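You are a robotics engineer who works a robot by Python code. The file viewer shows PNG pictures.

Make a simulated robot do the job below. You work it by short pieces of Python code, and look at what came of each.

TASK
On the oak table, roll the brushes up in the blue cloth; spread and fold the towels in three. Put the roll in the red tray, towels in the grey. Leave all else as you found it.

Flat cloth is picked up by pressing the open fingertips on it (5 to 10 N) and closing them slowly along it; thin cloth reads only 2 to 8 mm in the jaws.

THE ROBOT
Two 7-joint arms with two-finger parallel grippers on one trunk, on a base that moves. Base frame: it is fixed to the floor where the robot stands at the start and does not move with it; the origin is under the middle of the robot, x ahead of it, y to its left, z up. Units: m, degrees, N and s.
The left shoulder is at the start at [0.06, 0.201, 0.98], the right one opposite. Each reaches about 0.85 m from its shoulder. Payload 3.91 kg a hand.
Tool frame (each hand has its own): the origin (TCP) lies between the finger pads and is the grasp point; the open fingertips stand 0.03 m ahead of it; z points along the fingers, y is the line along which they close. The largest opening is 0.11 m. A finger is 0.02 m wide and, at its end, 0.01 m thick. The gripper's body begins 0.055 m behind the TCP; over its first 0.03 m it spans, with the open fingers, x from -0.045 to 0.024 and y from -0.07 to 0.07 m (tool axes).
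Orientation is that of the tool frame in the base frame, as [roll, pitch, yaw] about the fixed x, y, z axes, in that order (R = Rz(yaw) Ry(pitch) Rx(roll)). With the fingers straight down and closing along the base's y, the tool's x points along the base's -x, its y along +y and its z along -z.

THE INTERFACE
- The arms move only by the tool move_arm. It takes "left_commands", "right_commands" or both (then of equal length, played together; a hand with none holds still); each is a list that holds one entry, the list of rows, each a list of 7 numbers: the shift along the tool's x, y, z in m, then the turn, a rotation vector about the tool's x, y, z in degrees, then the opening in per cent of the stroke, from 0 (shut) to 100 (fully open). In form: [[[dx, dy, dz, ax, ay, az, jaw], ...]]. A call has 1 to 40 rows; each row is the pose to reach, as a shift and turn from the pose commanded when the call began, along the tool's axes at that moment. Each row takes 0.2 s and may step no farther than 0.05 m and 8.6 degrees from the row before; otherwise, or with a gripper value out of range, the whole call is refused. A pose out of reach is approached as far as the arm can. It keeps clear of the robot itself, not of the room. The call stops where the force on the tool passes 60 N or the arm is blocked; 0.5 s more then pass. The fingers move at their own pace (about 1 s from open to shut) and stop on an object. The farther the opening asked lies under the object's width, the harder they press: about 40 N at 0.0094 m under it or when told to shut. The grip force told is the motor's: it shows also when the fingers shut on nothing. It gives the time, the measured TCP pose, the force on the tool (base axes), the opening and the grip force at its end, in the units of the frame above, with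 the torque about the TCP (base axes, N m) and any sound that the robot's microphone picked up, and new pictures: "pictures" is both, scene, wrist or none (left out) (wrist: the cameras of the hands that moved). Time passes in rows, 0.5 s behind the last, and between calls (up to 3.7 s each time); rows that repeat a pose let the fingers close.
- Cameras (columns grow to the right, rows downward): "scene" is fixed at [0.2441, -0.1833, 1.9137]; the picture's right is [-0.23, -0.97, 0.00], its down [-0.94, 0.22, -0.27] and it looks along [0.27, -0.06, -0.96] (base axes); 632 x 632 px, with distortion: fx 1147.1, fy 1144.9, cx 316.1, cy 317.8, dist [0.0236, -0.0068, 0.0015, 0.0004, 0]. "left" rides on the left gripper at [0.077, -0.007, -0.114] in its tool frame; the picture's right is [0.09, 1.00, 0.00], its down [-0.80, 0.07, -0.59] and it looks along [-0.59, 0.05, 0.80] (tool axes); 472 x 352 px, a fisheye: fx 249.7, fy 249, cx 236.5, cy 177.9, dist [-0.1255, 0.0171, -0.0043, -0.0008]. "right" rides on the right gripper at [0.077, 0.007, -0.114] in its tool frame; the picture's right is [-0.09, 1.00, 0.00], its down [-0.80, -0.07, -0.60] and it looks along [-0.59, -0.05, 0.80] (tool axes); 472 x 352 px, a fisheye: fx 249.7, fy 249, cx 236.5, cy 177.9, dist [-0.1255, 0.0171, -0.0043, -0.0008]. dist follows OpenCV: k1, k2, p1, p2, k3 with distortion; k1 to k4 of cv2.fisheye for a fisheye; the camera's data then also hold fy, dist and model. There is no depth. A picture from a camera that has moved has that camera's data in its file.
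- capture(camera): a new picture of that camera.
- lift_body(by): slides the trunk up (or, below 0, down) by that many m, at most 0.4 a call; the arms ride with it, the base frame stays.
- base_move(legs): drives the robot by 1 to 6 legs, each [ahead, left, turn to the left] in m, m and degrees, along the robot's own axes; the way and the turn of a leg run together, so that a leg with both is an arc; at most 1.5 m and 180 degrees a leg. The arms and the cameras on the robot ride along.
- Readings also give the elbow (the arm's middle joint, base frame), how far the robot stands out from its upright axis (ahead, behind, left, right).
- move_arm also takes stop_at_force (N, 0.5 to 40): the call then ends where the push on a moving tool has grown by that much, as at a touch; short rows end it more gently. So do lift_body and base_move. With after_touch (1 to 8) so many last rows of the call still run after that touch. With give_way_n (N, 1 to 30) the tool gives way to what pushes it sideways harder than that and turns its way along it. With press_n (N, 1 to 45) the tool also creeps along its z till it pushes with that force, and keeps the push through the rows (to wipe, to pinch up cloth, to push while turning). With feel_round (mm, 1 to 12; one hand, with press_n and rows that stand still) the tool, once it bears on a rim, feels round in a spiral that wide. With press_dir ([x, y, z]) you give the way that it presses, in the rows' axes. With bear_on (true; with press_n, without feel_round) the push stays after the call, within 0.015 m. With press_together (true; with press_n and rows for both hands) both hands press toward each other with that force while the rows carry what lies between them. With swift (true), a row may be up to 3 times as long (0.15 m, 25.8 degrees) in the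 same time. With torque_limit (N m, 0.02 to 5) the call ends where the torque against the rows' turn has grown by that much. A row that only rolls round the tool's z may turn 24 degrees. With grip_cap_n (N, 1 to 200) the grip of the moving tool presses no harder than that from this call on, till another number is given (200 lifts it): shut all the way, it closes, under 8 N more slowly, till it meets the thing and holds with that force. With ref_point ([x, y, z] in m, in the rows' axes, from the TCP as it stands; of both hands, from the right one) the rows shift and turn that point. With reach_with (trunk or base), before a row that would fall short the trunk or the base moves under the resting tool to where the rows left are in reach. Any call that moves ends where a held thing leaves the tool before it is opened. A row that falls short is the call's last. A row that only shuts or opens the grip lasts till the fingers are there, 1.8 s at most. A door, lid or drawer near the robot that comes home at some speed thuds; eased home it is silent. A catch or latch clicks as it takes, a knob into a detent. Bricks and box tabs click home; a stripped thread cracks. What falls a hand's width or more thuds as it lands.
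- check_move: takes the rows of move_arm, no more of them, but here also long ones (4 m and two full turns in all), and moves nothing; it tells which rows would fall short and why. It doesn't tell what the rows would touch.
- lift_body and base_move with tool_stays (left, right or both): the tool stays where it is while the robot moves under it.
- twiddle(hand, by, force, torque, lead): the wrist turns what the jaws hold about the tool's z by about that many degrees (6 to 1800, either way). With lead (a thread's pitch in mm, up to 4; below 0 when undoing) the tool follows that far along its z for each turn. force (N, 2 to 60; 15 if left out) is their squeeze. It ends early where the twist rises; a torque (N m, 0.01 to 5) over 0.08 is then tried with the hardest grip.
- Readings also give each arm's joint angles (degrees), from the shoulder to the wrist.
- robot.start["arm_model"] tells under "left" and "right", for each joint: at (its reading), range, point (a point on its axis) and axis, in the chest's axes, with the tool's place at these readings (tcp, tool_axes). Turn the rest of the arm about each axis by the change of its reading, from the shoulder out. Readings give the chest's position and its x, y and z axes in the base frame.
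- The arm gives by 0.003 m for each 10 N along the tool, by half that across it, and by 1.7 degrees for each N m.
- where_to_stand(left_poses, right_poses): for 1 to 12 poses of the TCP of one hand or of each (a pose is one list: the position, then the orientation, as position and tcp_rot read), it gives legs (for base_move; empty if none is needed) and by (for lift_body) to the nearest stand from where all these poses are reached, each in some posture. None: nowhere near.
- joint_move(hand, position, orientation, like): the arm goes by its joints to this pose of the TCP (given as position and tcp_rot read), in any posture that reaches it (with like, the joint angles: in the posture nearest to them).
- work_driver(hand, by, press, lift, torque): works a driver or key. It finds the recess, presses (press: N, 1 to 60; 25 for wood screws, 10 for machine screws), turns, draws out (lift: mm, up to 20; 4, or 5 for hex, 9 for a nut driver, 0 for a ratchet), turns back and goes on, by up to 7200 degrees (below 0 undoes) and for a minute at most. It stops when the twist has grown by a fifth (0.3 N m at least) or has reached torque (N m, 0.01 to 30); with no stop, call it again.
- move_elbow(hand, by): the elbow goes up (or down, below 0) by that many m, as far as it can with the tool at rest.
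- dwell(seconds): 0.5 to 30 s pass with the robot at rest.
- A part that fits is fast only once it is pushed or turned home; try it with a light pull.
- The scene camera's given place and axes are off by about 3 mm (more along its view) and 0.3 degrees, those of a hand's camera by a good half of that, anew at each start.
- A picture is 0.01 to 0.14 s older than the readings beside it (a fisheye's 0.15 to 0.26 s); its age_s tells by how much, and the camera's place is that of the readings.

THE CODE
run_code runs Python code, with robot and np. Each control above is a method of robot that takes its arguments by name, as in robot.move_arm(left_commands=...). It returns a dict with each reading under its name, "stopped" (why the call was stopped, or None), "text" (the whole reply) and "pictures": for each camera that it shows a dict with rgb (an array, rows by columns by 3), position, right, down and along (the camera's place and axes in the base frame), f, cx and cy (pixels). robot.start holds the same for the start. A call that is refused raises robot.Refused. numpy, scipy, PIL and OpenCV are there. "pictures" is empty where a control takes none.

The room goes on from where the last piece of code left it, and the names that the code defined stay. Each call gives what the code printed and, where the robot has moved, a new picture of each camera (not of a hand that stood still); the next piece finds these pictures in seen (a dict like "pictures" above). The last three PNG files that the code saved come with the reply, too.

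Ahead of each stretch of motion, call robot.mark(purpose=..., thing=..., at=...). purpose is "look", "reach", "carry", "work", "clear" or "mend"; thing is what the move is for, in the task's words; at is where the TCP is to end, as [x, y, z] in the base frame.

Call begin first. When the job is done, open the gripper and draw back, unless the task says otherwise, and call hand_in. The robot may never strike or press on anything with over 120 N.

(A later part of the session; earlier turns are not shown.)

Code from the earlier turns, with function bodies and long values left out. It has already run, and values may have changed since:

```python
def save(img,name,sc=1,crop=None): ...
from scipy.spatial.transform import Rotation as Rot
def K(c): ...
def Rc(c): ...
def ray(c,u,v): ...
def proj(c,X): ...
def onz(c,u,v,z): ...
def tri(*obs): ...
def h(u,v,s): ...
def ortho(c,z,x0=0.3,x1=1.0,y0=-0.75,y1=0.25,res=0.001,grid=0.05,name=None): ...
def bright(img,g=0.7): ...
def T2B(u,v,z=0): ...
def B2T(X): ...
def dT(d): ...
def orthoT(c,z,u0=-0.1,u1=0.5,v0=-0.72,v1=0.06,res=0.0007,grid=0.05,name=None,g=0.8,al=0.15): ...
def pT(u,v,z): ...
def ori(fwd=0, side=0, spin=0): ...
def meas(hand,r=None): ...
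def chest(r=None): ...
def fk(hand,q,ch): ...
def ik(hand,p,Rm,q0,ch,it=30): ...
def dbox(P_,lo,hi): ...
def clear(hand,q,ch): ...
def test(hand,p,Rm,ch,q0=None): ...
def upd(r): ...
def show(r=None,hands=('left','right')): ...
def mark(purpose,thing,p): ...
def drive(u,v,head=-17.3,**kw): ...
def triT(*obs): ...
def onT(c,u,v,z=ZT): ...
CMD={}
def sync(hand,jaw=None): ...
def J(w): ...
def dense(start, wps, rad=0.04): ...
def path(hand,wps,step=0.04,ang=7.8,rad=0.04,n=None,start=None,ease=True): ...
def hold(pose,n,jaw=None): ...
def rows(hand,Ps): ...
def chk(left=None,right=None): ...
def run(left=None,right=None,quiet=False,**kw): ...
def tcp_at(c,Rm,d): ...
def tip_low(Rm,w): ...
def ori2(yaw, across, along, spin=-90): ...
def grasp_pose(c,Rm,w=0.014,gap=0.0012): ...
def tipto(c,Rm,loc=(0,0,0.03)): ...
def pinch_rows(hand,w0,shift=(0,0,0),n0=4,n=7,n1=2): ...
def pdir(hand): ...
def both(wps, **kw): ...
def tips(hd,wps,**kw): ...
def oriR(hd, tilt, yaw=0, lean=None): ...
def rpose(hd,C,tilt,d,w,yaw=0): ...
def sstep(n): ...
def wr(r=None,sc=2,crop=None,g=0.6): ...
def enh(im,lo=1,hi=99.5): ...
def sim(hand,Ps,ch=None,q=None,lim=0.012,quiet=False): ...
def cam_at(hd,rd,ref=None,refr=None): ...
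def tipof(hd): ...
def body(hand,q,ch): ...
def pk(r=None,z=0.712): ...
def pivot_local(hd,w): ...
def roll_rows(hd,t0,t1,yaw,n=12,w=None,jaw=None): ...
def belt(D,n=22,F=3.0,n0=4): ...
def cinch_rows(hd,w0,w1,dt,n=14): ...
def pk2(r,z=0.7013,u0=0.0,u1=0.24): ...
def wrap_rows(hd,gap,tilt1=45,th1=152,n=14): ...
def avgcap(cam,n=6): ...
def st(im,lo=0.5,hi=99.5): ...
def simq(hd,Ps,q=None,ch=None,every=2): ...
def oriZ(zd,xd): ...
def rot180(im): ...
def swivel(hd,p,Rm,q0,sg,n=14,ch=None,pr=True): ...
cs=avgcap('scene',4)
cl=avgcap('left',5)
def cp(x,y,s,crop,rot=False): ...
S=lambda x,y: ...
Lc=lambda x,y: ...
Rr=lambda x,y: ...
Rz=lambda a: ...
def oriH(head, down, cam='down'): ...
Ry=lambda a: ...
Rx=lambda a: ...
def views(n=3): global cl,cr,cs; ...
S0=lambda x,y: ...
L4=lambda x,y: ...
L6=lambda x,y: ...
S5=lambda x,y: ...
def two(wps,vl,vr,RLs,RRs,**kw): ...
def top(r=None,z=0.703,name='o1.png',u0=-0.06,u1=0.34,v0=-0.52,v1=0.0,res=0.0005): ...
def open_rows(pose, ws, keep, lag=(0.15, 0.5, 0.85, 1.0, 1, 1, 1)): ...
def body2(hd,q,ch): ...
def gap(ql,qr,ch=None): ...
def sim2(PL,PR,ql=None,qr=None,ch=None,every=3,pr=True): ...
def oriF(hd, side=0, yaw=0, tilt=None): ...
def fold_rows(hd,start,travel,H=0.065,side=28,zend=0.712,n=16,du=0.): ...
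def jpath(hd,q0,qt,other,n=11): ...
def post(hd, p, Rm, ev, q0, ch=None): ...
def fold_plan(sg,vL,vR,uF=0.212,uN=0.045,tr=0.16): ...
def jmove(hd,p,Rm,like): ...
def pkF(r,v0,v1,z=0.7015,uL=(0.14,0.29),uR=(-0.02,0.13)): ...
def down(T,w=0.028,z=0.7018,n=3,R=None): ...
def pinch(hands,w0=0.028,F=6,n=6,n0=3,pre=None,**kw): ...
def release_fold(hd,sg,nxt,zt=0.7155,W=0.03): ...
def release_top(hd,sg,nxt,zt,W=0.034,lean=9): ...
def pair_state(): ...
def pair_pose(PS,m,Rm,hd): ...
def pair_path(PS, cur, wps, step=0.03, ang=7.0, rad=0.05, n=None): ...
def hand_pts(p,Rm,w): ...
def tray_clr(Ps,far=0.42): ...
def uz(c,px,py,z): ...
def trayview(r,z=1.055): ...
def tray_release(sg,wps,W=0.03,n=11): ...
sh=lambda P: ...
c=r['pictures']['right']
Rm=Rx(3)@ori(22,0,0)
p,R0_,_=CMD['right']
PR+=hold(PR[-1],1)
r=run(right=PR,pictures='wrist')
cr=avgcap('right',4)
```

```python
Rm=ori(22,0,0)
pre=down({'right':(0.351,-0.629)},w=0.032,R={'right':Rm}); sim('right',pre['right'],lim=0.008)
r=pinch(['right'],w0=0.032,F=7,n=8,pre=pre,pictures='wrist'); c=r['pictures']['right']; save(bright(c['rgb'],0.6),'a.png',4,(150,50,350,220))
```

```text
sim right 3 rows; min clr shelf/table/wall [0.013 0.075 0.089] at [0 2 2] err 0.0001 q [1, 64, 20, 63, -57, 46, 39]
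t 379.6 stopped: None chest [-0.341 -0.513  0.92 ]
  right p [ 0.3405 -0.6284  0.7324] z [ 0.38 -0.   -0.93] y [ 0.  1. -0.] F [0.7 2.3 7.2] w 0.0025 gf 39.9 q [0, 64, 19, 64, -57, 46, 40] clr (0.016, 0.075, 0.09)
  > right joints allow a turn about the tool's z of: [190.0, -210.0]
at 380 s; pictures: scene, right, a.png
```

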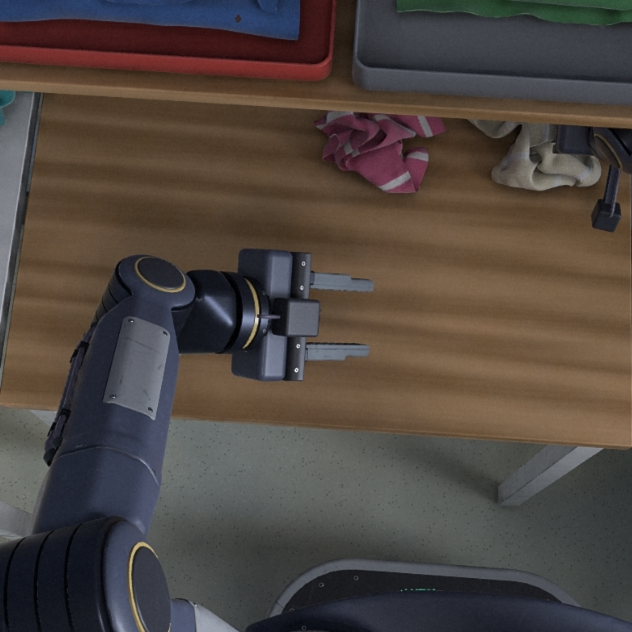

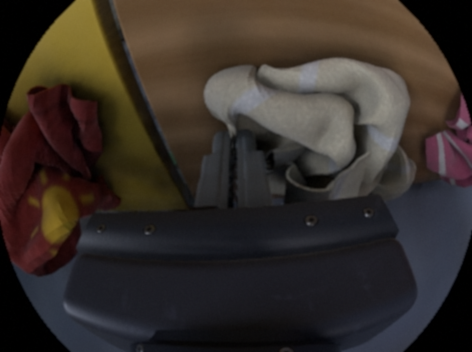

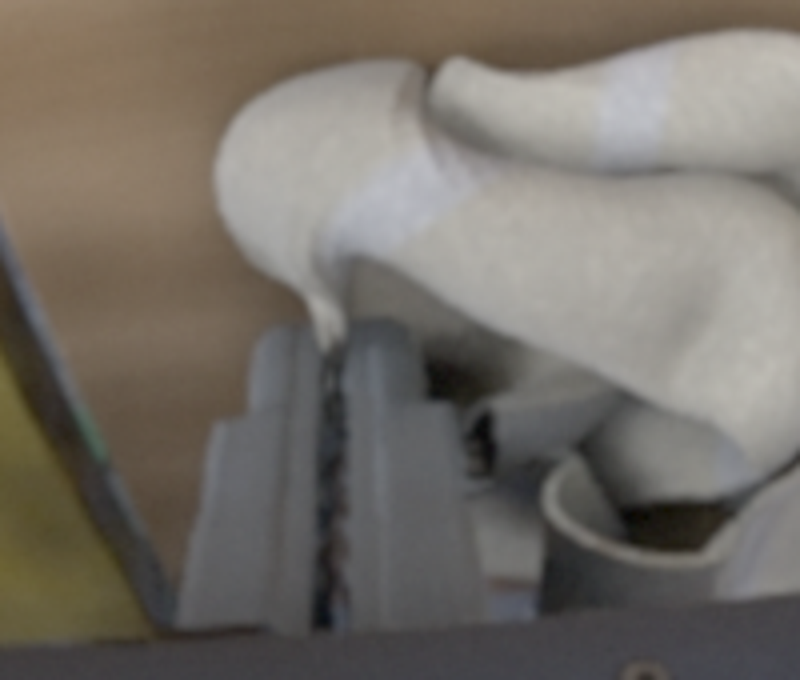

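```python
RR=oriZ([0.30,0.50,-0.81],[-1,0,0])
PR=tips('right',[([0.325,-0.625,0.735],ori(34,2,0)),([0.19,-0.60,0.80],ori(38,10,0)),([0.125,-0.59,0.92],oriZ([0.45,0.38,-0.81],[-1,0,0])),([0.125,-0.59,1.05],RR)],rad=0.04,step=0.034)
RL=oriH(-80,15)
PL=tips('left',[([0.07,-0.385,0.875],RL,J(0.05))],n=len(PR))
sim2(PL,PR,every=3); chk(left=PL,right=PR)
mark('work','beige towel',PR[-1][0])
r=run(left=PL,right=PR,pictures='both'); views()
save(rot180(bright(cl['rgb'],0.5)),'c.png',4,(110,130,360,352)); save(bright(cs['rgb'],0.6),'a.png',4,(400,130,632,400))
```

```text
0 L [-15, 13, -32, 116, 48, 60, -143] (0.111, 0.195, 0.325) R [0, 60, 16, 71, -61, 39, 46] (0.023, 0.08, 0.105) gap 0.236 err 0.0001
3 L [-12, 16, -32, 116, 53, 65, -145] (0.109, 0.174, 0.324) R [-11, 42, 2, 100, -81, 20, 81] (0.053, 0.113, 0.202) gap 0.196 err 0.0
6 L [-8, 19, -31, 116, 58, 70, -147] (0.11, 0.154, 0.324) R [-14, 26, 3, 116, -77, 17, 85] (0.096, 0.159, 0.284) gap 0.163 err 0.0002
9 L [-5, 23, -31, 116, 62, 75, -148] (0.111, 0.134, 0.324) R [11, 13, 33, 113, -25, 31, 39] (0.083, 0.243, 0.317) gap 0.199 err 0.0
12 L [-2, 26, -30, 116, 65, 79, -148] (0.117, 0.115, 0.324) R [17, 9, 41, 96, -6, 54, 26] (0.077, 0.301, 0.312) gap 0.241 err 0.0
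14 L [-1, 28, -30, 116, 67, 81, -148] (0.12, 0.108, 0.323) R [17, 10, 42, 89, -4, 63, 26] (0.074, 0.301, 0.308) gap 0.264 err 0.0
 => min gap 0.163 min clr [0.023 0.08  0.105] err 0.0002
 sim left 15 rows; min clr shelf/table/wall [0.109 0.108 0.323] at [ 2 14 14] err 0.0001 q [-1, 28, -30, 116, 67, 81, -148]
 sim right 15 rows; min clr shelf/table/wall [0.023 0.08  0.105] at [0 0 0] err 0.0002 q [17, 10, 42, 89, -4, 63, 26]
 check: every row is in reach
t 386.8 stopped: None chest [-0.342 -0.513  0.921]
  left p [ 0.0647 -0.3573  0.8821] z [ 0.16 -0.95 -0.26] y [0.99 0.17 0.  ] F [ 0.6 -0.2  0.7] w 0.0482 gf 0.0 q [0, 27, -29, 116, 66, 81, -148] clr (0.122, 0.108, 0.325)
  right p [ 0.1167 -0.6062  1.0745] z [ 0.29  0.5  -0.81] y [-0.    0.85  0.53] F [ 0.2  1.  -0.4] w 0.0025 gf 39.7 q [15, 10, 40, 88, -3, 63, 26] clr (0.074, 0.302, 0.308)
  > left joints allow a turn about the tool's z of: [20.0, -320.0]
  > right joints allow a turn about the tool's z of: [150.0, -240.0]
at 387 s; pictures: scene, right, left, c.png, a.png
```

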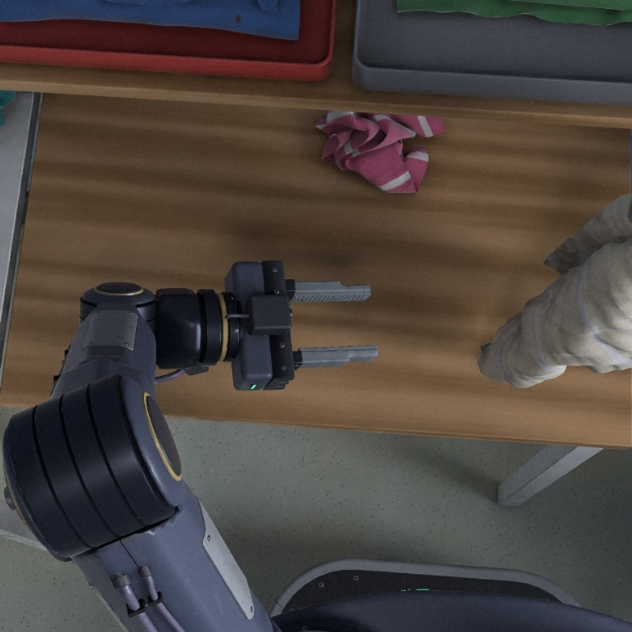

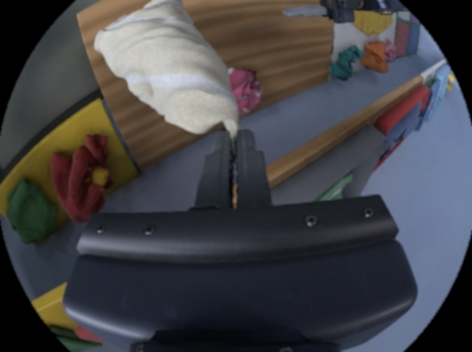

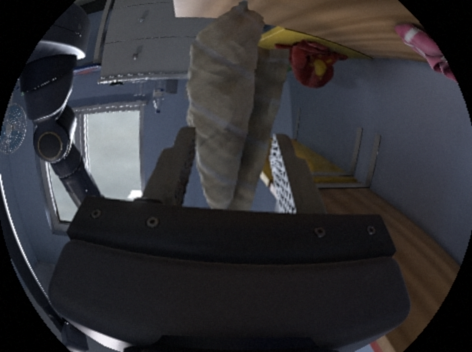

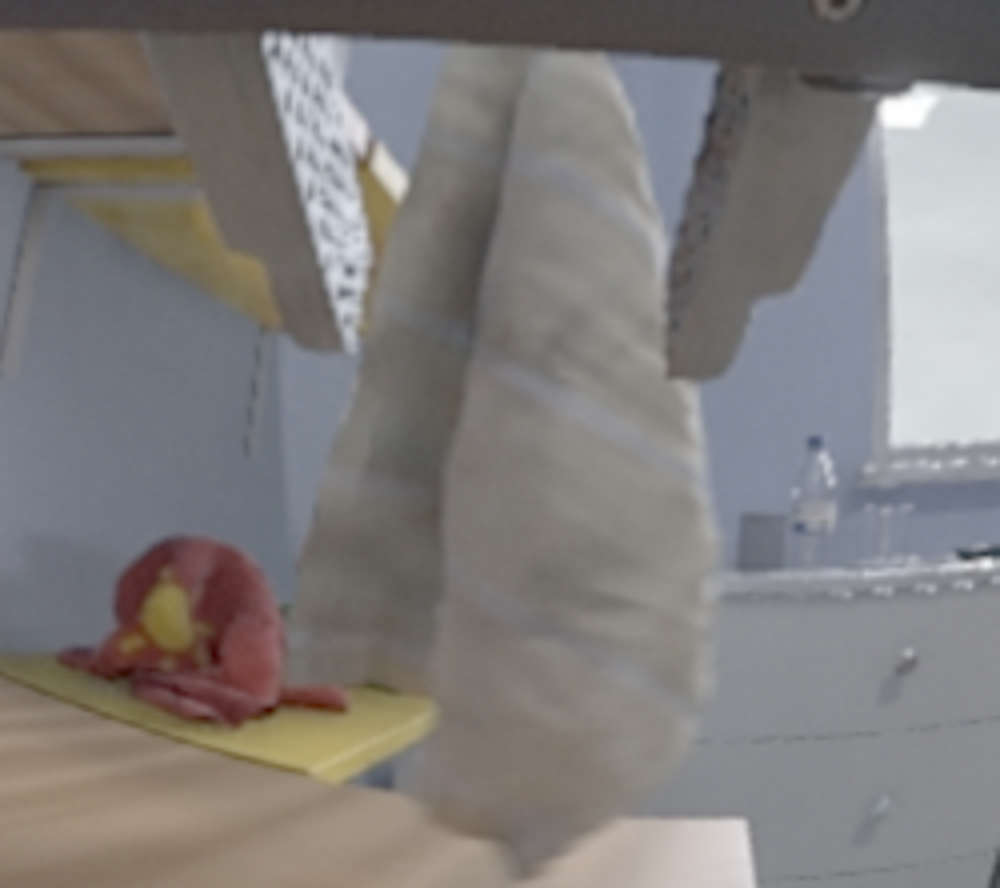

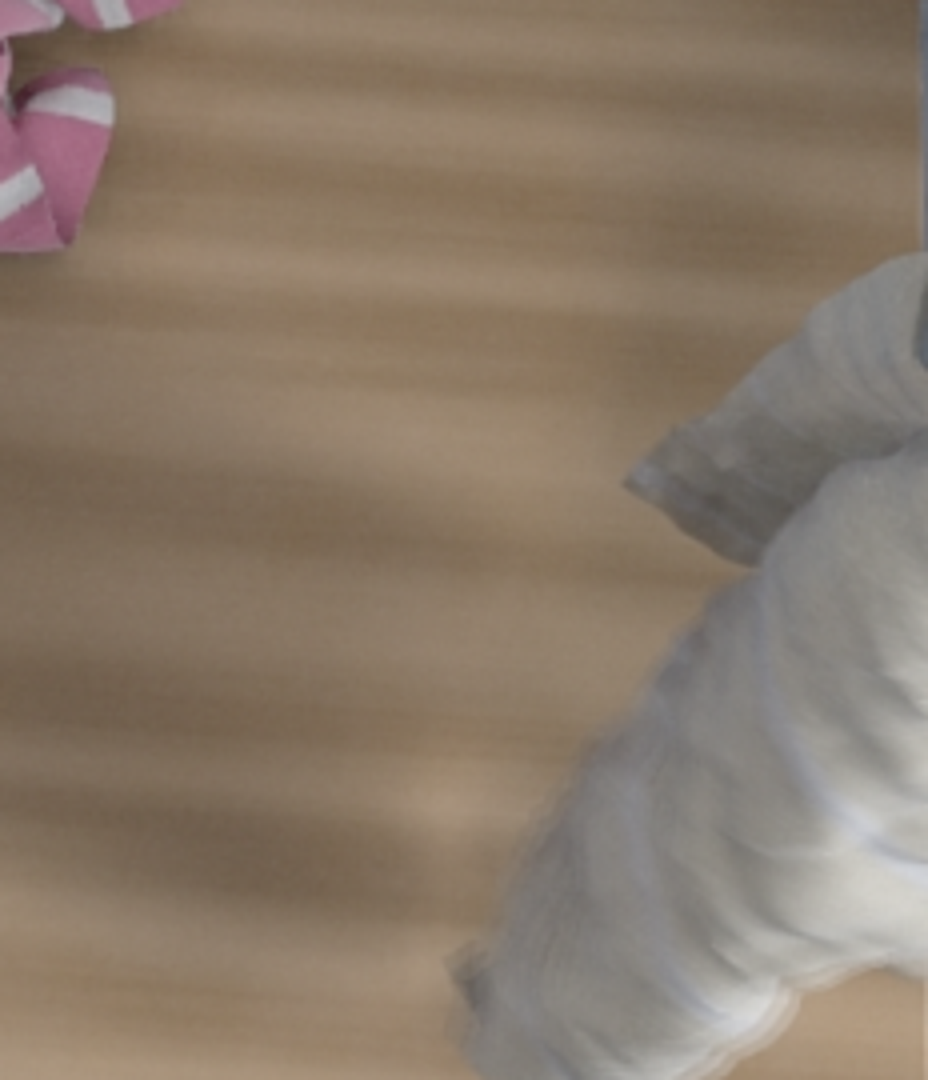

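```python
views(2)
save(rot180(bright(cl['rgb'],0.5)),'c.png',5,(150,140,320,352)); save(bright(cs['rgb'],0.6),'a.png',5,(460,170,632,400))
```

```text
at 391 s; pictures: c.png, a.png
```

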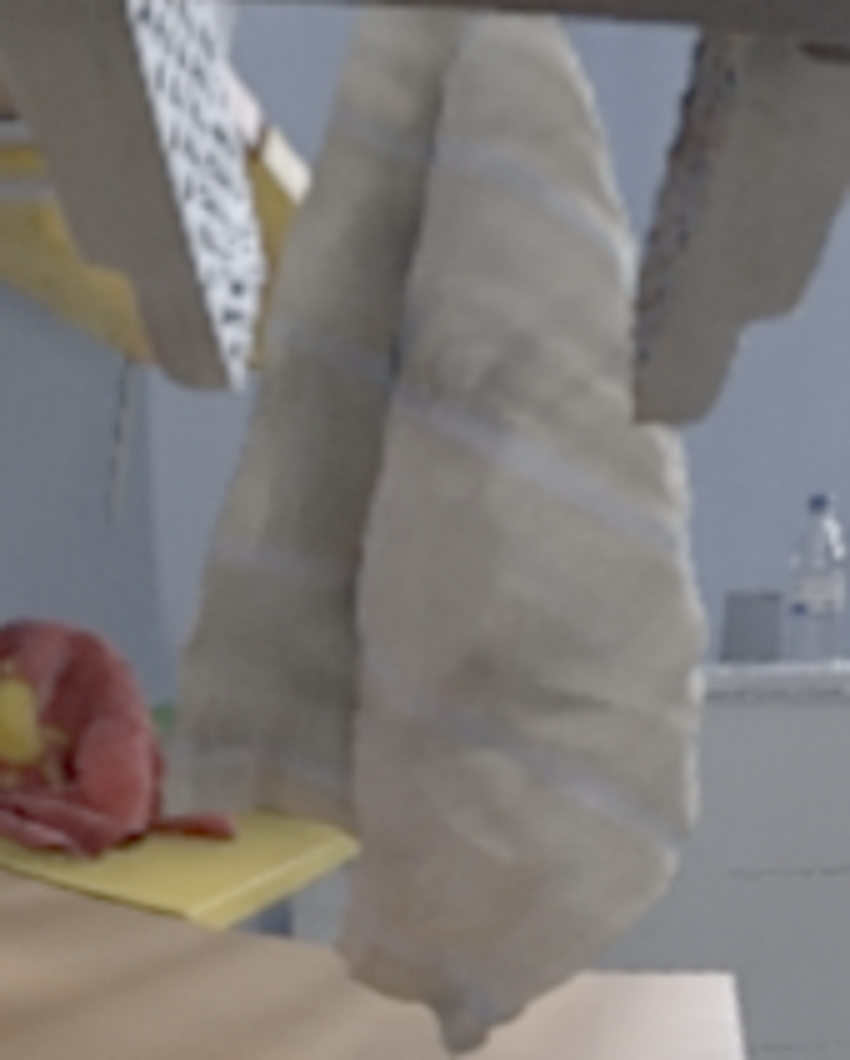

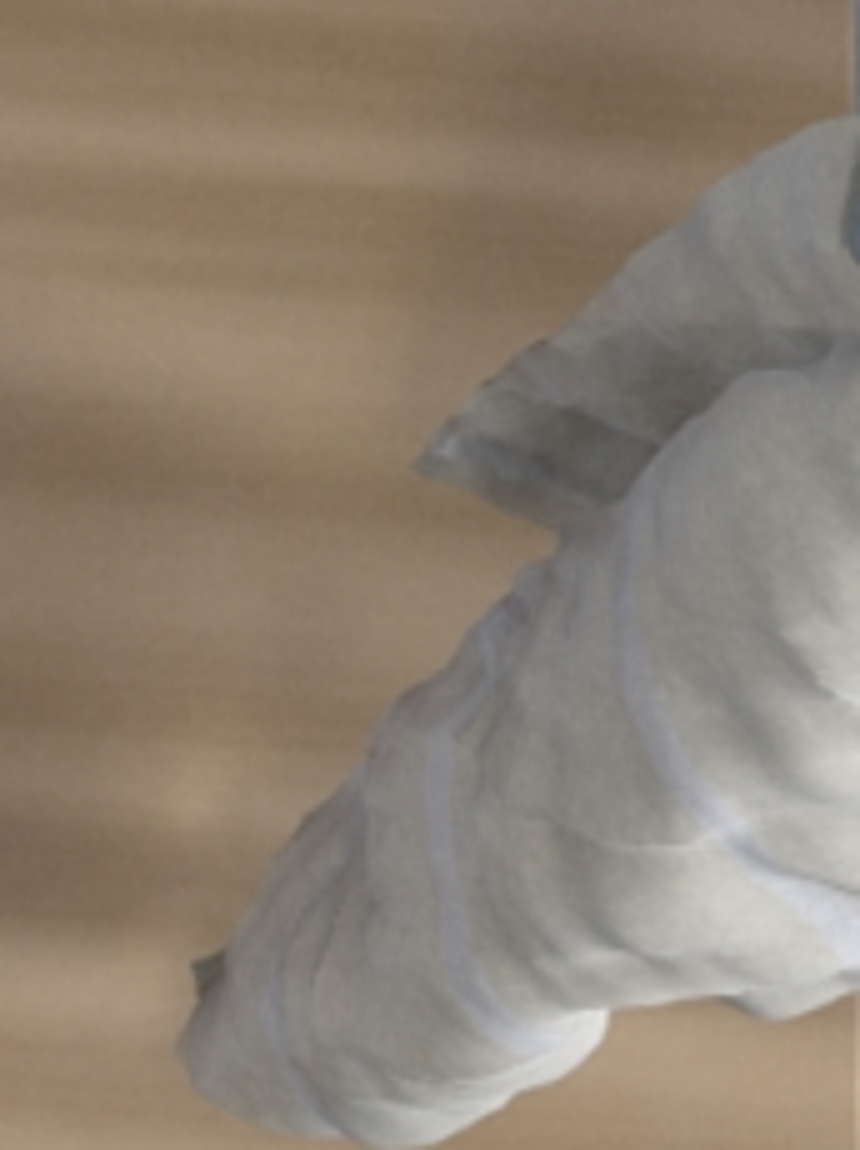

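```python
S5=lambda x,y:(cs,*cp(x,y,5,(460,170))); L5=lambda x,y:(cl,*cp(x,y,5,(150,140),True))
D,e=triT(S5(420,468),L5(168,808)); print('D',D,e); E,e=triT(S5(557,533),L5(275,812)); print('edge',E,e); print('C',triT(S5(195,965),L5(460,1050)))
A=tipof('right'); print(A,np.linalg.norm(D-A))
o,d=ray(*S5(557,533)); print(B2T(o+d*(D[2]-0.01-o[2])/d[2]))
```

```text
D [ 0.1761 -0.5654  0.7703] [0.003, 0.003]
edge [ 0.1578 -0.5946  0.7714] [0.0085, 0.0085]
C (array([ 0.0785, -0.5281,  0.7165]), [0.0034, 0.0034])
[ 0.12546094 -0.59109769  1.05014129] 0.28554480251878994
[ 0.17015323 -0.59540601  0.7603    ]
at 391 s; pictures: none, as the robot has not moved
```

```python
PR=tips('right',[([0.122,-0.588,1.11],Ry(10)@Rz(35)@CMD['right'][1])],n=11)
PL=tips('left',[([0.132,-0.465,0.852],oriH(-78,15),J(0.05))],n=11)
sim2(PL,PR,every=5); chk(left=PL,right=PR)
mark('reach','beige towel',[0.14,-0.53,0.84])
r=run(left=PL,right=PR,pictures='both')
```

```text
0 L [0, 28, -28, 115, 67, 80, -148] (0.119, 0.106, 0.32) R [16, 11, 40, 87, -3, 65, 23] (0.07, 0.302, 0.303) gap 0.263 err 0.0001
5 L [-4, 33, -25, 113, 74, 75, -148] (0.106, 0.095, 0.289) R [16, 15, 44, 77, -2, 75, 6] (0.063, 0.302, 0.276) gap 0.261 err 0.0002
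10 L [-6, 38, -22, 110, 80, 71, -148] (0.101, 0.085, 0.264) R [14, 20, 47, 68, -4, 85, -5] (0.083, 0.302, 0.259) gap 0.27 err 0.0
 => min gap 0.26 min clr [0.061 0.085 0.259] err 0.0002
 sim left 11 rows; min clr shelf/table/wall [0.101 0.085 0.264] at [ 9 10 10] err 0.0002 q [-6, 38, -22, 110, 80, 71, -148]
 sim right 11 rows; min clr shelf/table/wall [0.061 0.302 0.259] at [ 3  0 10] err 0.0001 q [14, 20, 47, 68, -4, 85, -5]
 check: every row is in reach
t 394.8 stopped: None chest [-0.341 -0.513  0.921]
  left p [ 0.1262 -0.4366  0.8601] z [ 0.2  -0.94 -0.26] y [ 0.98  0.21 -0.01] F [ 0.6 -0.3  0.6] w 0.0482 gf 0.0 q [-7, 37, -22, 110, 80, 71, -147] clr (0.101, 0.086, 0.265)
  right p [ 0.1197 -0.6055  1.1338] z [ 0.09  0.58 -0.81] y [-0.57  0.7   0.44] F [ 0.1  1.  -0.3] w 0.0024 gf 40.0 q [15, 21, 49, 68, -5, 86, -4] clr (0.084, 0.302, 0.261)
  > left joints allow a turn about the tool's z of: [20.0, -320.0]
  > right joints allow a turn about the tool's z of: [180.0, -200.0]
at 395 s; pictures: scene, right, left
```

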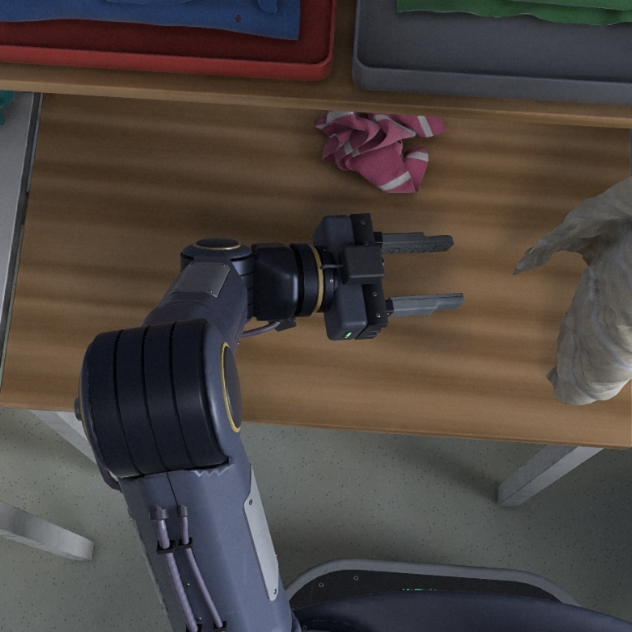

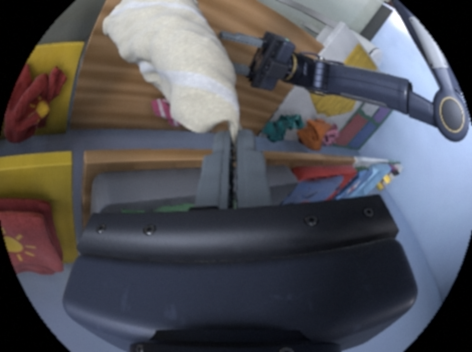

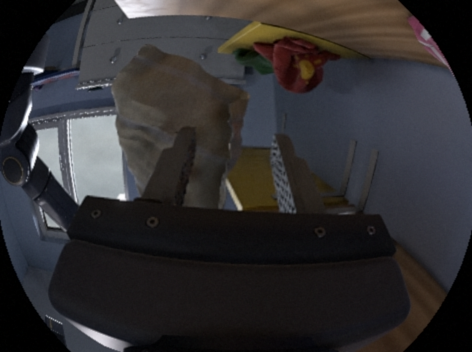

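```python
views(1)
save(rot180(bright(cl['rgb'],0.5)),'c.png',5,(150,140,330,330)); save(bright(cs['rgb'],0.6),'a.png',5,(430,170,632,400))
```

```text
at 396 s; pictures: c.png, a.png
```

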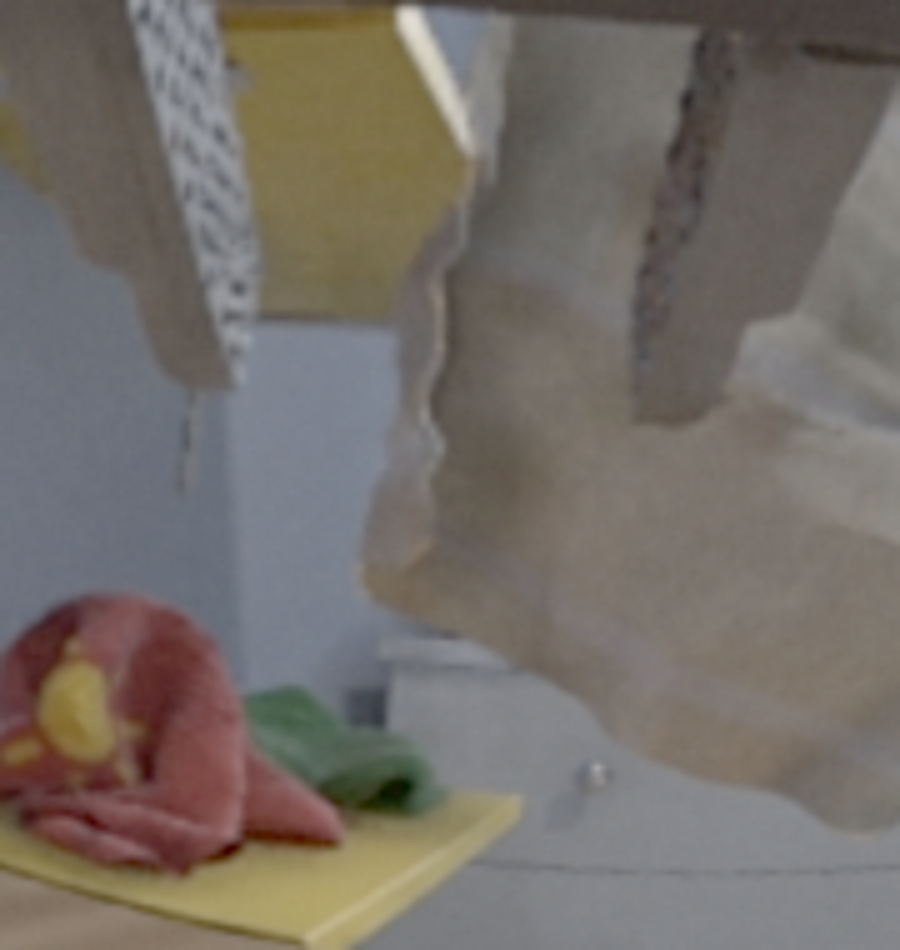

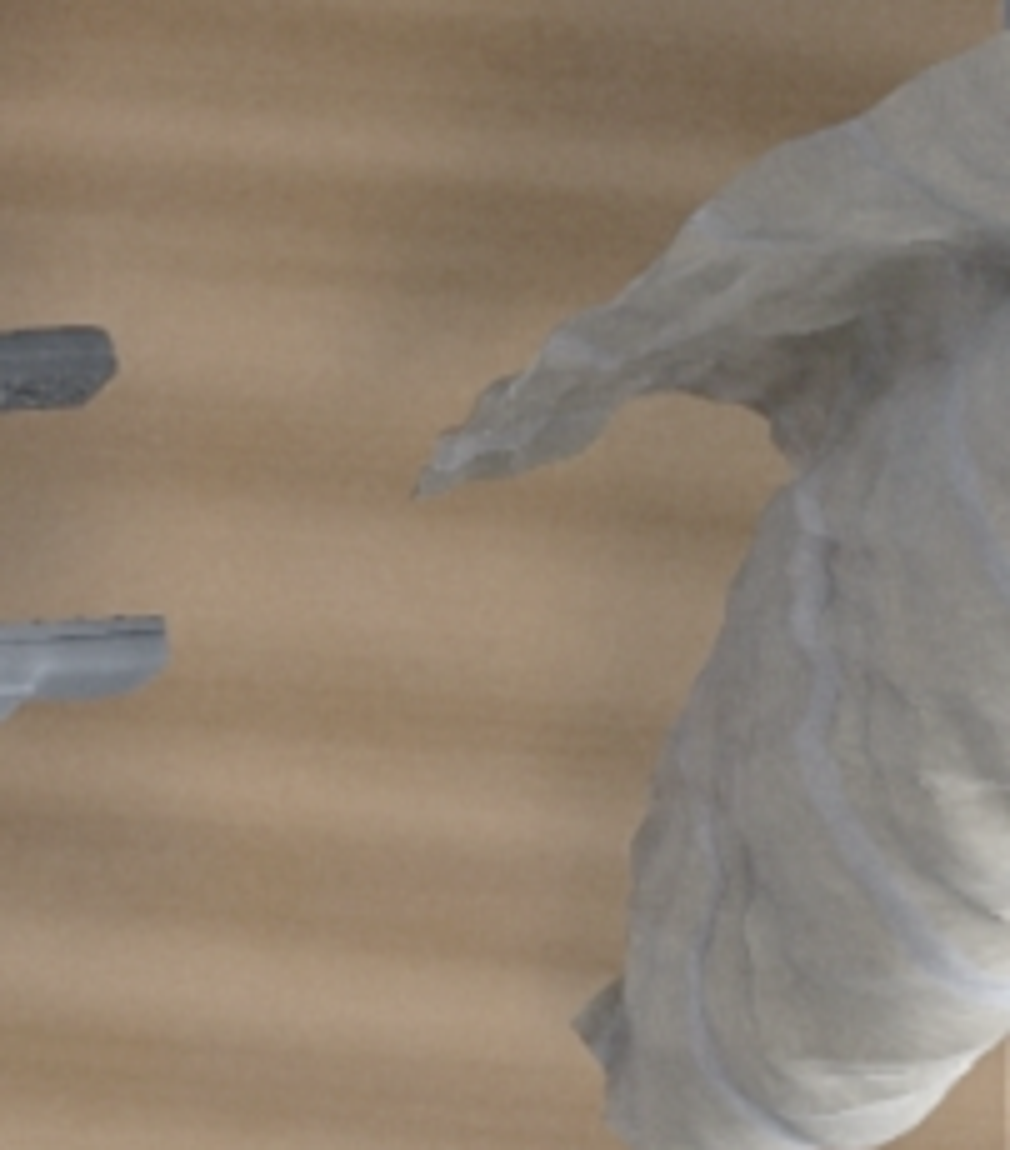

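```python
D,e=triT((cs,*cp(415,497,5,(430,170))),(cl,*cp(432,545,5,(150,140),True))); print(D,e)
assert max(e)<0.005 and abs(D[0]-0.147)<0.015 and abs(D[1]+0.53)<0.02
RL=oriH(-76,15); T=D+RL[:,2]*0.021+[0.001,0,0.0135]; print(T)
PL=tips('left',[(T,RL,J(0.036))],step=0.02)
PL+=[[PL[-1][0],RL,J(w)] for w in (0.02,0.0)]
sim('left',PL)
r=run(left=PL,grip_cap_n=30,pictures='both')
save(bright(r['pictures']['scene']['rgb'],0.6),'a.png',5,(430,170,632,400))
```

```text
[ 0.1464 -0.5234  0.8311] [0.0033, 0.0033]
[ 0.15230725 -0.54308191  0.8391648 ]
 sim left 8 rows; min clr shelf/table/wall [0.102 0.072 0.247] at [0 5 5] err 0.0001 q [-13, 44, -17, 109, 92, 62, -150]
t 399.2 stopped: None chest [-0.341 -0.513  0.921]
  left p [ 0.1459 -0.5149  0.8472] z [ 0.24 -0.94 -0.26] y [0.97 0.25 0.01] F [ 0.6 -0.3  0.6] w 0.0019 gf 40.4 q [-14, 43, -17, 109, 92, 62, -151] clr (0.107, 0.073, 0.248)
  > left joints allow a turn about the tool's z of: [20.0, -320.0]
at 399 s; pictures: scene, left, a.png
```

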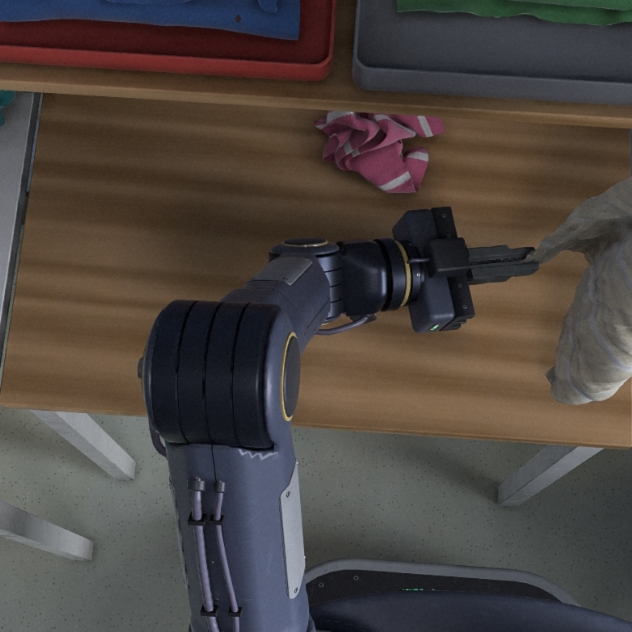

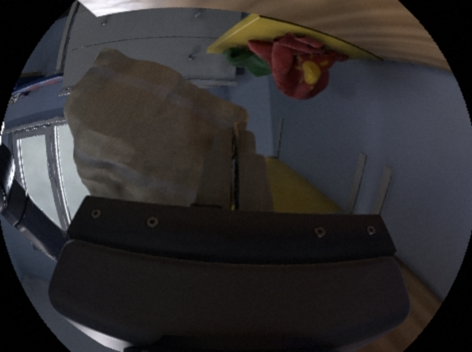

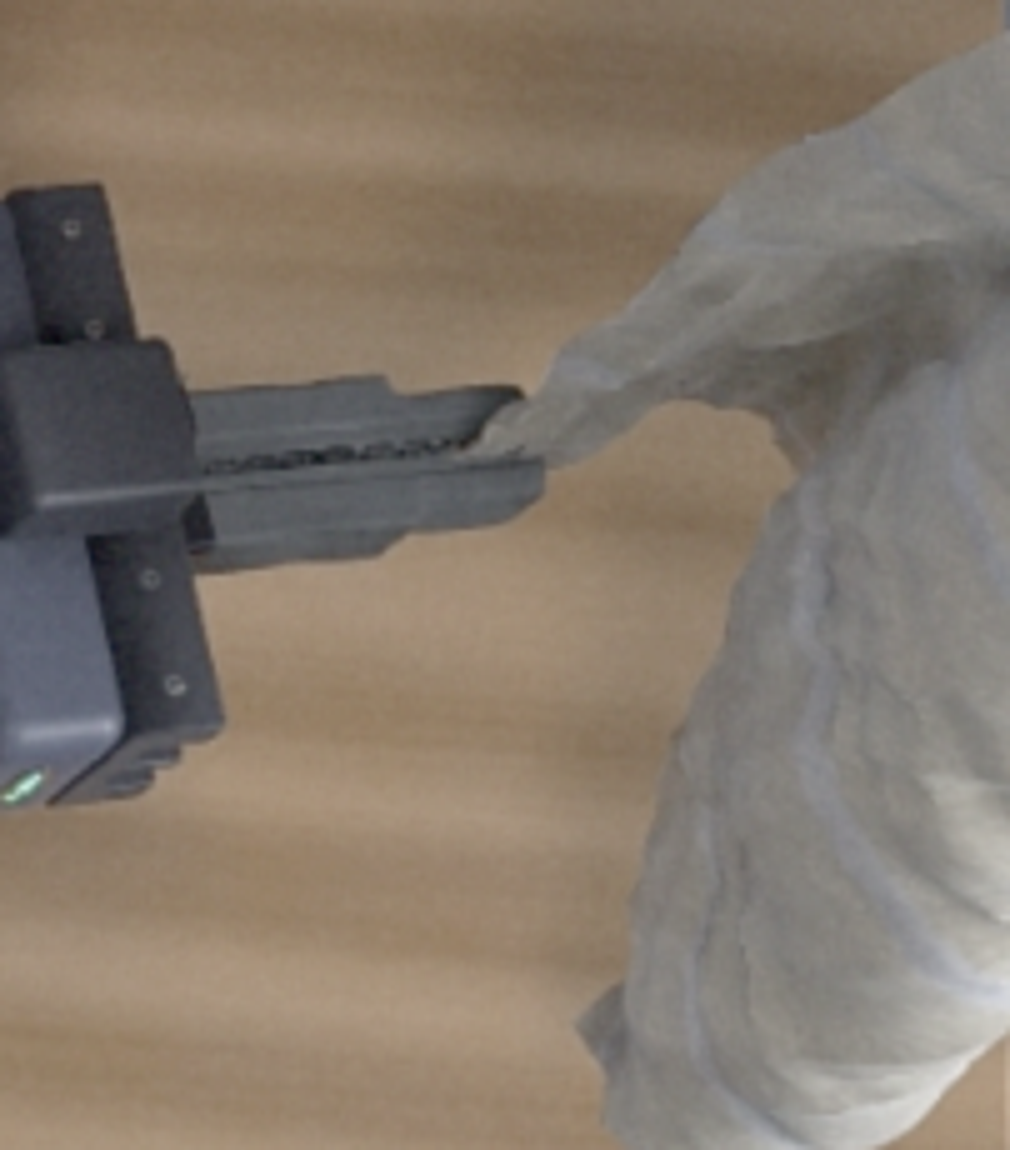

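```python
RR=oriZ([0.15,0.53,-0.83],[-1,0,0]); RL=oriR('left',12,0,8)
mid=Rot.from_rotvec(0.45*Rot.from_matrix(RL@CMD['left'][1].T).as_rotvec()).as_matrix()@CMD['left'][1]
PL=tips('left',[([0.12,-0.42,0.87],mid,0.),([0.05,-0.337,0.975],RL,0.)],n=14,rad=0.08)
PR=tips('right',[([0.055,-0.614,0.975],RR,0.)],n=len(PL))
print([round(float(np.linalg.norm((a[0]+a[1][:,2]*0.03)-(b[0]+b[1][:,2]*0.03))),3) for a,b in zip(PL,PR)])
ql,qr=sim2(PL,PR,every=4); chk(left=PL,right=PR)
mark('work','beige towel',PL[-1][0])
r=run(left=PL,right=PR,pictures='both'); wr(r)
```

```text
[0.269, 0.26, 0.254, 0.25, 0.247, 0.244, 0.243, 0.242, 0.244, 0.247, 0.253, 0.263, 0.273, 0.277]
0 L [-15, 41, -19, 109, 89, 61, -149] (0.099, 0.084, 0.25) R [16, 20, 49, 70, -4, 84, -4] (0.077, 0.301, 0.263) gap 0.227 err 0.0001
4 L [-24, 25, -32, 111, 60, 53, -129] (0.06, 0.171, 0.273) R [22, 13, 47, 83, 1, 76, 1] (0.063, 0.301, 0.294) gap 0.212 err 0.0
8 L [-44, 11, -44, 109, 21, 53, -99] (0.075, 0.26, 0.308) R [26, 7, 45, 95, 6, 68, 5] (0.094, 0.301, 0.327) gap 0.213 err 0.0
12 L [-61, -1, -43, 105, -15, 68, -71] (0.11, 0.298, 0.345) R [29, 3, 43, 105, 9, 62, 10] (0.127, 0.301, 0.361) gap 0.229 err 0.0001
13 L [-61, -2, -43, 104, -17, 70, -69] (0.113, 0.298, 0.348) R [29, 3, 43, 106, 9, 61, 10] (0.128, 0.301, 0.363) gap 0.23 err 0.0
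 => min gap 0.211 min clr [0.06  0.084 0.25 ] err 0.0001
 sim left 14 rows; min clr shelf/table/wall [0.06  0.084 0.25 ] at [4 0 0] err 0.0 q [-61, -2, -43, 104, -17, 70, -69]
 sim right 14 rows; min clr shelf/table/wall [0.062 0.301 0.263] at [3 0 0] err 0.0001 q [29, 3, 43, 106, 9, 61, 10]
 check: every row is in reach
t 402.9 stopped: None chest [-0.342 -0.513  0.921]
  left p [ 0.0443 -0.3315  1.0038] z [ 0.21 -0.14 -0.97] y [ 0.98 -0.    0.21] F [ 0.4 -1.7  0. ] w 0.0019 gf 39.5 q [-57, -2, -39, 104, -17, 70, -70] clr (0.115, 0.299, 0.35)
  right p [ 0.0513 -0.6295  0.9992] z [ 0.15  0.53 -0.83] y [-0.    0.84  0.54] F [-0.2  2.1  0. ] w 0.0025 gf 40.1 q [28, 3, 41, 106, 9, 61, 10] clr (0.13, 0.302, 0.364)
  > left joints allow a turn about the tool's z of: [100.0, -240.0]
  > right joints allow a turn about the tool's z of: [160.0, -180.0]
at 403 s; pictures: scene, right, left, w.png
```

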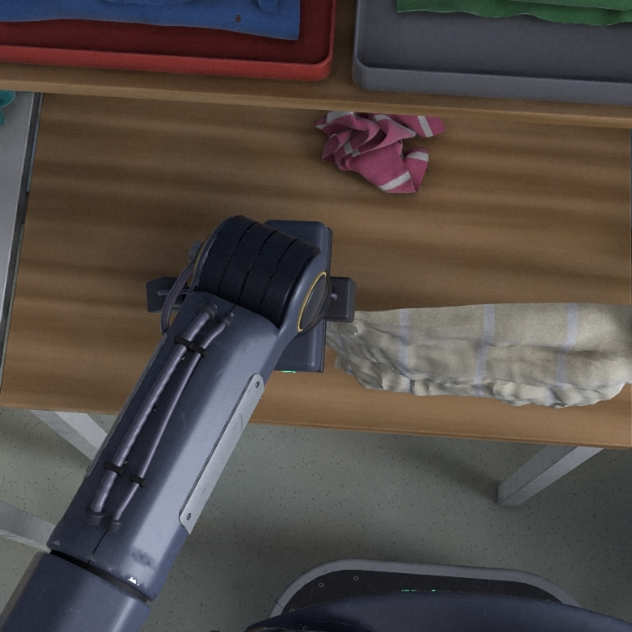

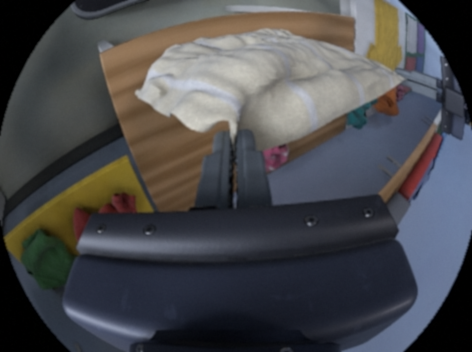

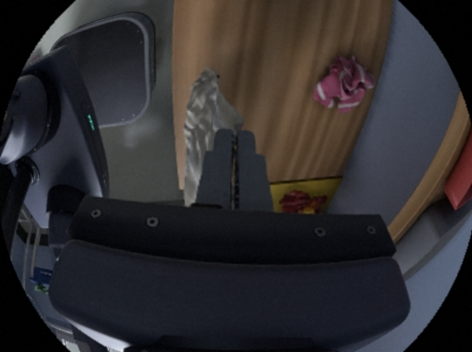

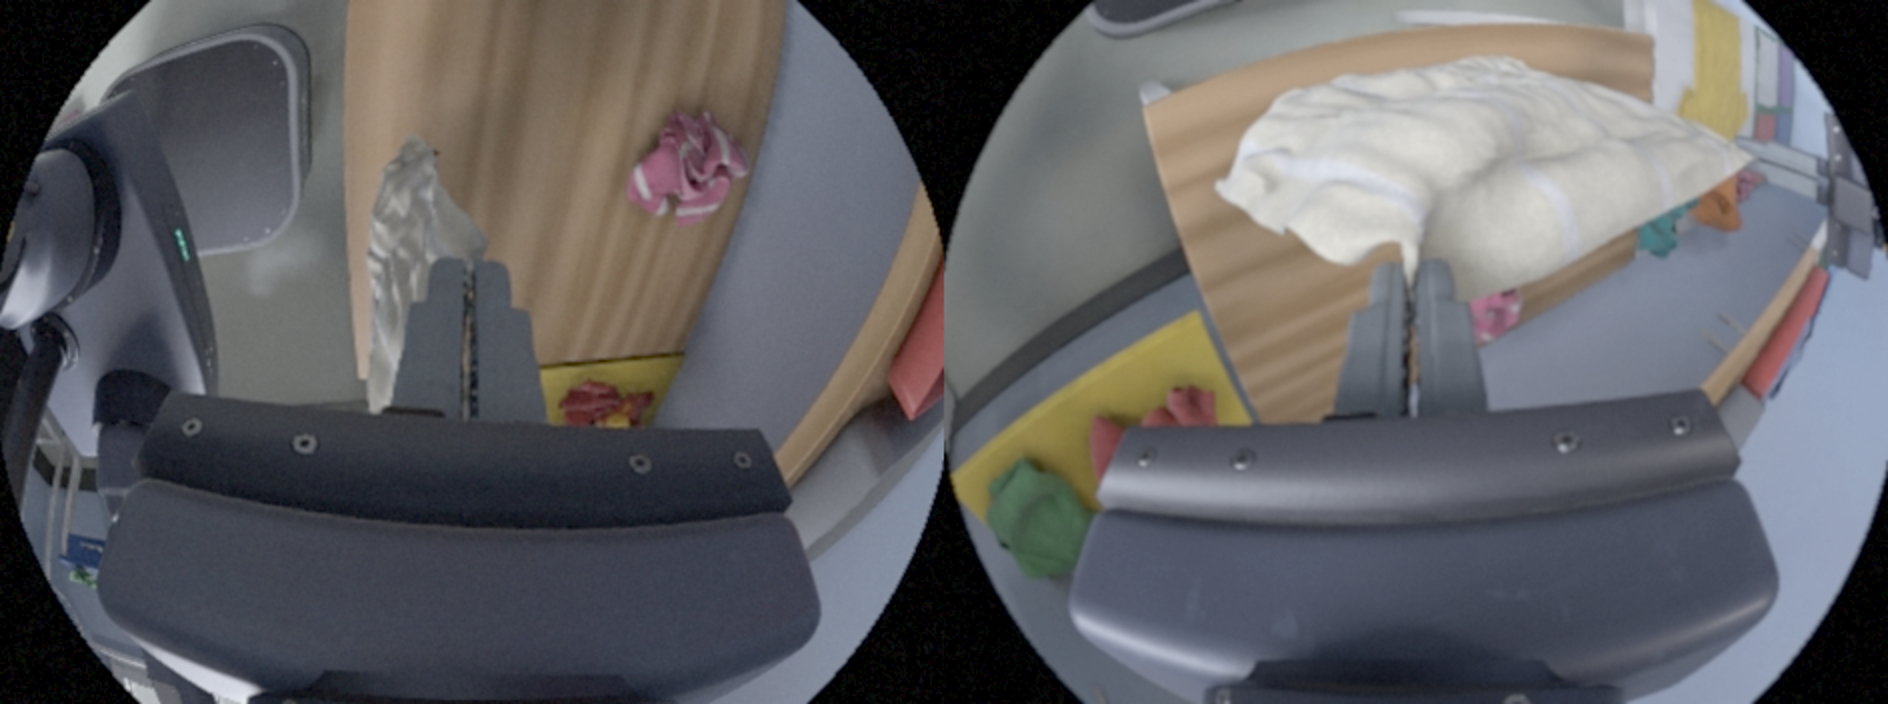

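```python
RR=oriZ([0.12,0.53,-0.84],[-1,0,0]); RL=oriR('left',10,0,6)
wps=[(-0.04,0.93),(-0.035,0.775),(0.07,0.735),(0.205,0.718)]
tl,tr=tipof('left'),tipof('right'); print(tl,tr)
PL,PR=two(wps,tl[1],tr[1]+0.0005,[oriR('left',6,0,6)]*2+[RL]*2,[RR]*4,step=0.028,rad=0.05)
sim2(PL,PR,every=3); chk(left=PL,right=PR)
```

```text
[ 0.05044709 -0.33585546  0.97475914] [ 0.05590823 -0.61353722  0.9742269 ]
dist 0.2772 0.2777
0 L [-58, -3, -39, 107, -18, 70, -68] (0.125, 0.299, 0.36) R [29, 1, 41, 109, 11, 60, 8] (0.141, 0.3, 0.376) gap 0.23 err 0.0
3 L [-59, -11, -35, 121, -23, 70, -58] (0.187, 0.299, 0.42) R [30, -10, 37, 124, 21, 57, -3] (0.208, 0.265, 0.443) gap 0.228 err 0.0
6 L [-56, -4, -42, 132, -23, 51, -62] (0.203, 0.227, 0.426) R [31, -1, 36, 135, 19, 39, -9] (0.227, 0.186, 0.453) gap 0.228 err 0.0
9 L [-46, 16, -44, 133, -7, 29, -82] (0.206, 0.15, 0.399) R [29, 19, 31, 135, 6, 22, -5] (0.217, 0.115, 0.426) gap 0.228 err 0.0
12 L [-31, 29, -34, 122, 3, 24, -93] (0.15, 0.109, 0.326) R [22, 32, 24, 120, 0, 23, -2] (0.153, 0.079, 0.349) gap 0.227 err 0.0
15 L [-23, 39, -29, 106, 7, 29, -96] (0.083, 0.094, 0.247) R [18, 42, 21, 103, -2, 31, -1] (0.091, 0.067, 0.268) gap 0.227 err 0.0
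18 L [-19, 46, -27, 93, 8, 35, -97] (0.045, 0.087, 0.19) R [16, 49, 19, 90, -3, 37, -1] (0.063, 0.061, 0.211) gap 0.227 err 0.0001
 => min gap 0.227 min clr [0.045 0.061 0.19 ] err 0.0001
 sim left 19 rows; min clr shelf/table/wall [0.045 0.087 0.19 ] at [18 18 18] err 0.0001 q [-19, 46, -27, 93, 8, 35, -97]
 sim right 19 rows; min clr shelf/table/wall [0.063 0.061 0.211] at [18 18 18] err 0.0001 q [16, 49, 19, 90, -3, 37, -1]
 check: every row is in reach
at 404 s; pictures: scene
```

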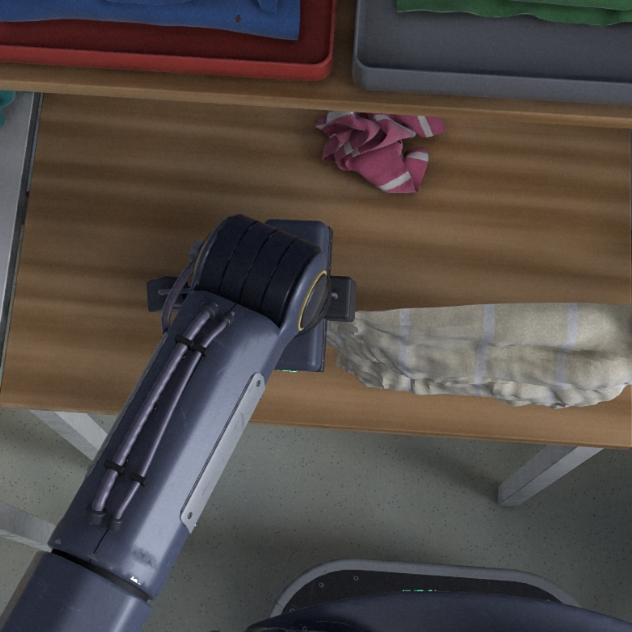

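```python
mark('work','beige towel',PL[-1][0])
r=run(left=PL,right=PR,pictures='both'); wr(r); top(r,v0=-0.69,v1=-0.22);
```

```text
t 408.5 stopped: None chest [-0.341 -0.513  0.92 ]
  left p [ 0.1986 -0.3336  0.746 ] z [ 0.17 -0.1  -0.98] y [0.99 0.   0.17] F [-0.  -0.9  0.3] w 0.0019 gf 40.4 q [-19, 45, -26, 94, 6, 35, -95] clr (0.046, 0.087, 0.193)
  right p [ 0.2012 -0.6304  0.7434] z [ 0.12  0.53 -0.84] y [0.   0.85 0.53] F [-0.1  1.6 -0.1] w 0.0025 gf 40.0 q [15, 48, 18, 90, -2, 36, -1] clr (0.063, 0.062, 0.213)
  > left joints allow a turn about the tool's z of: [120.0, -310.0]
  > right joints allow a turn about the tool's z of: [210.0, -210.0]
at 409 s; pictures: scene, right, left, w.png, o1.png
```

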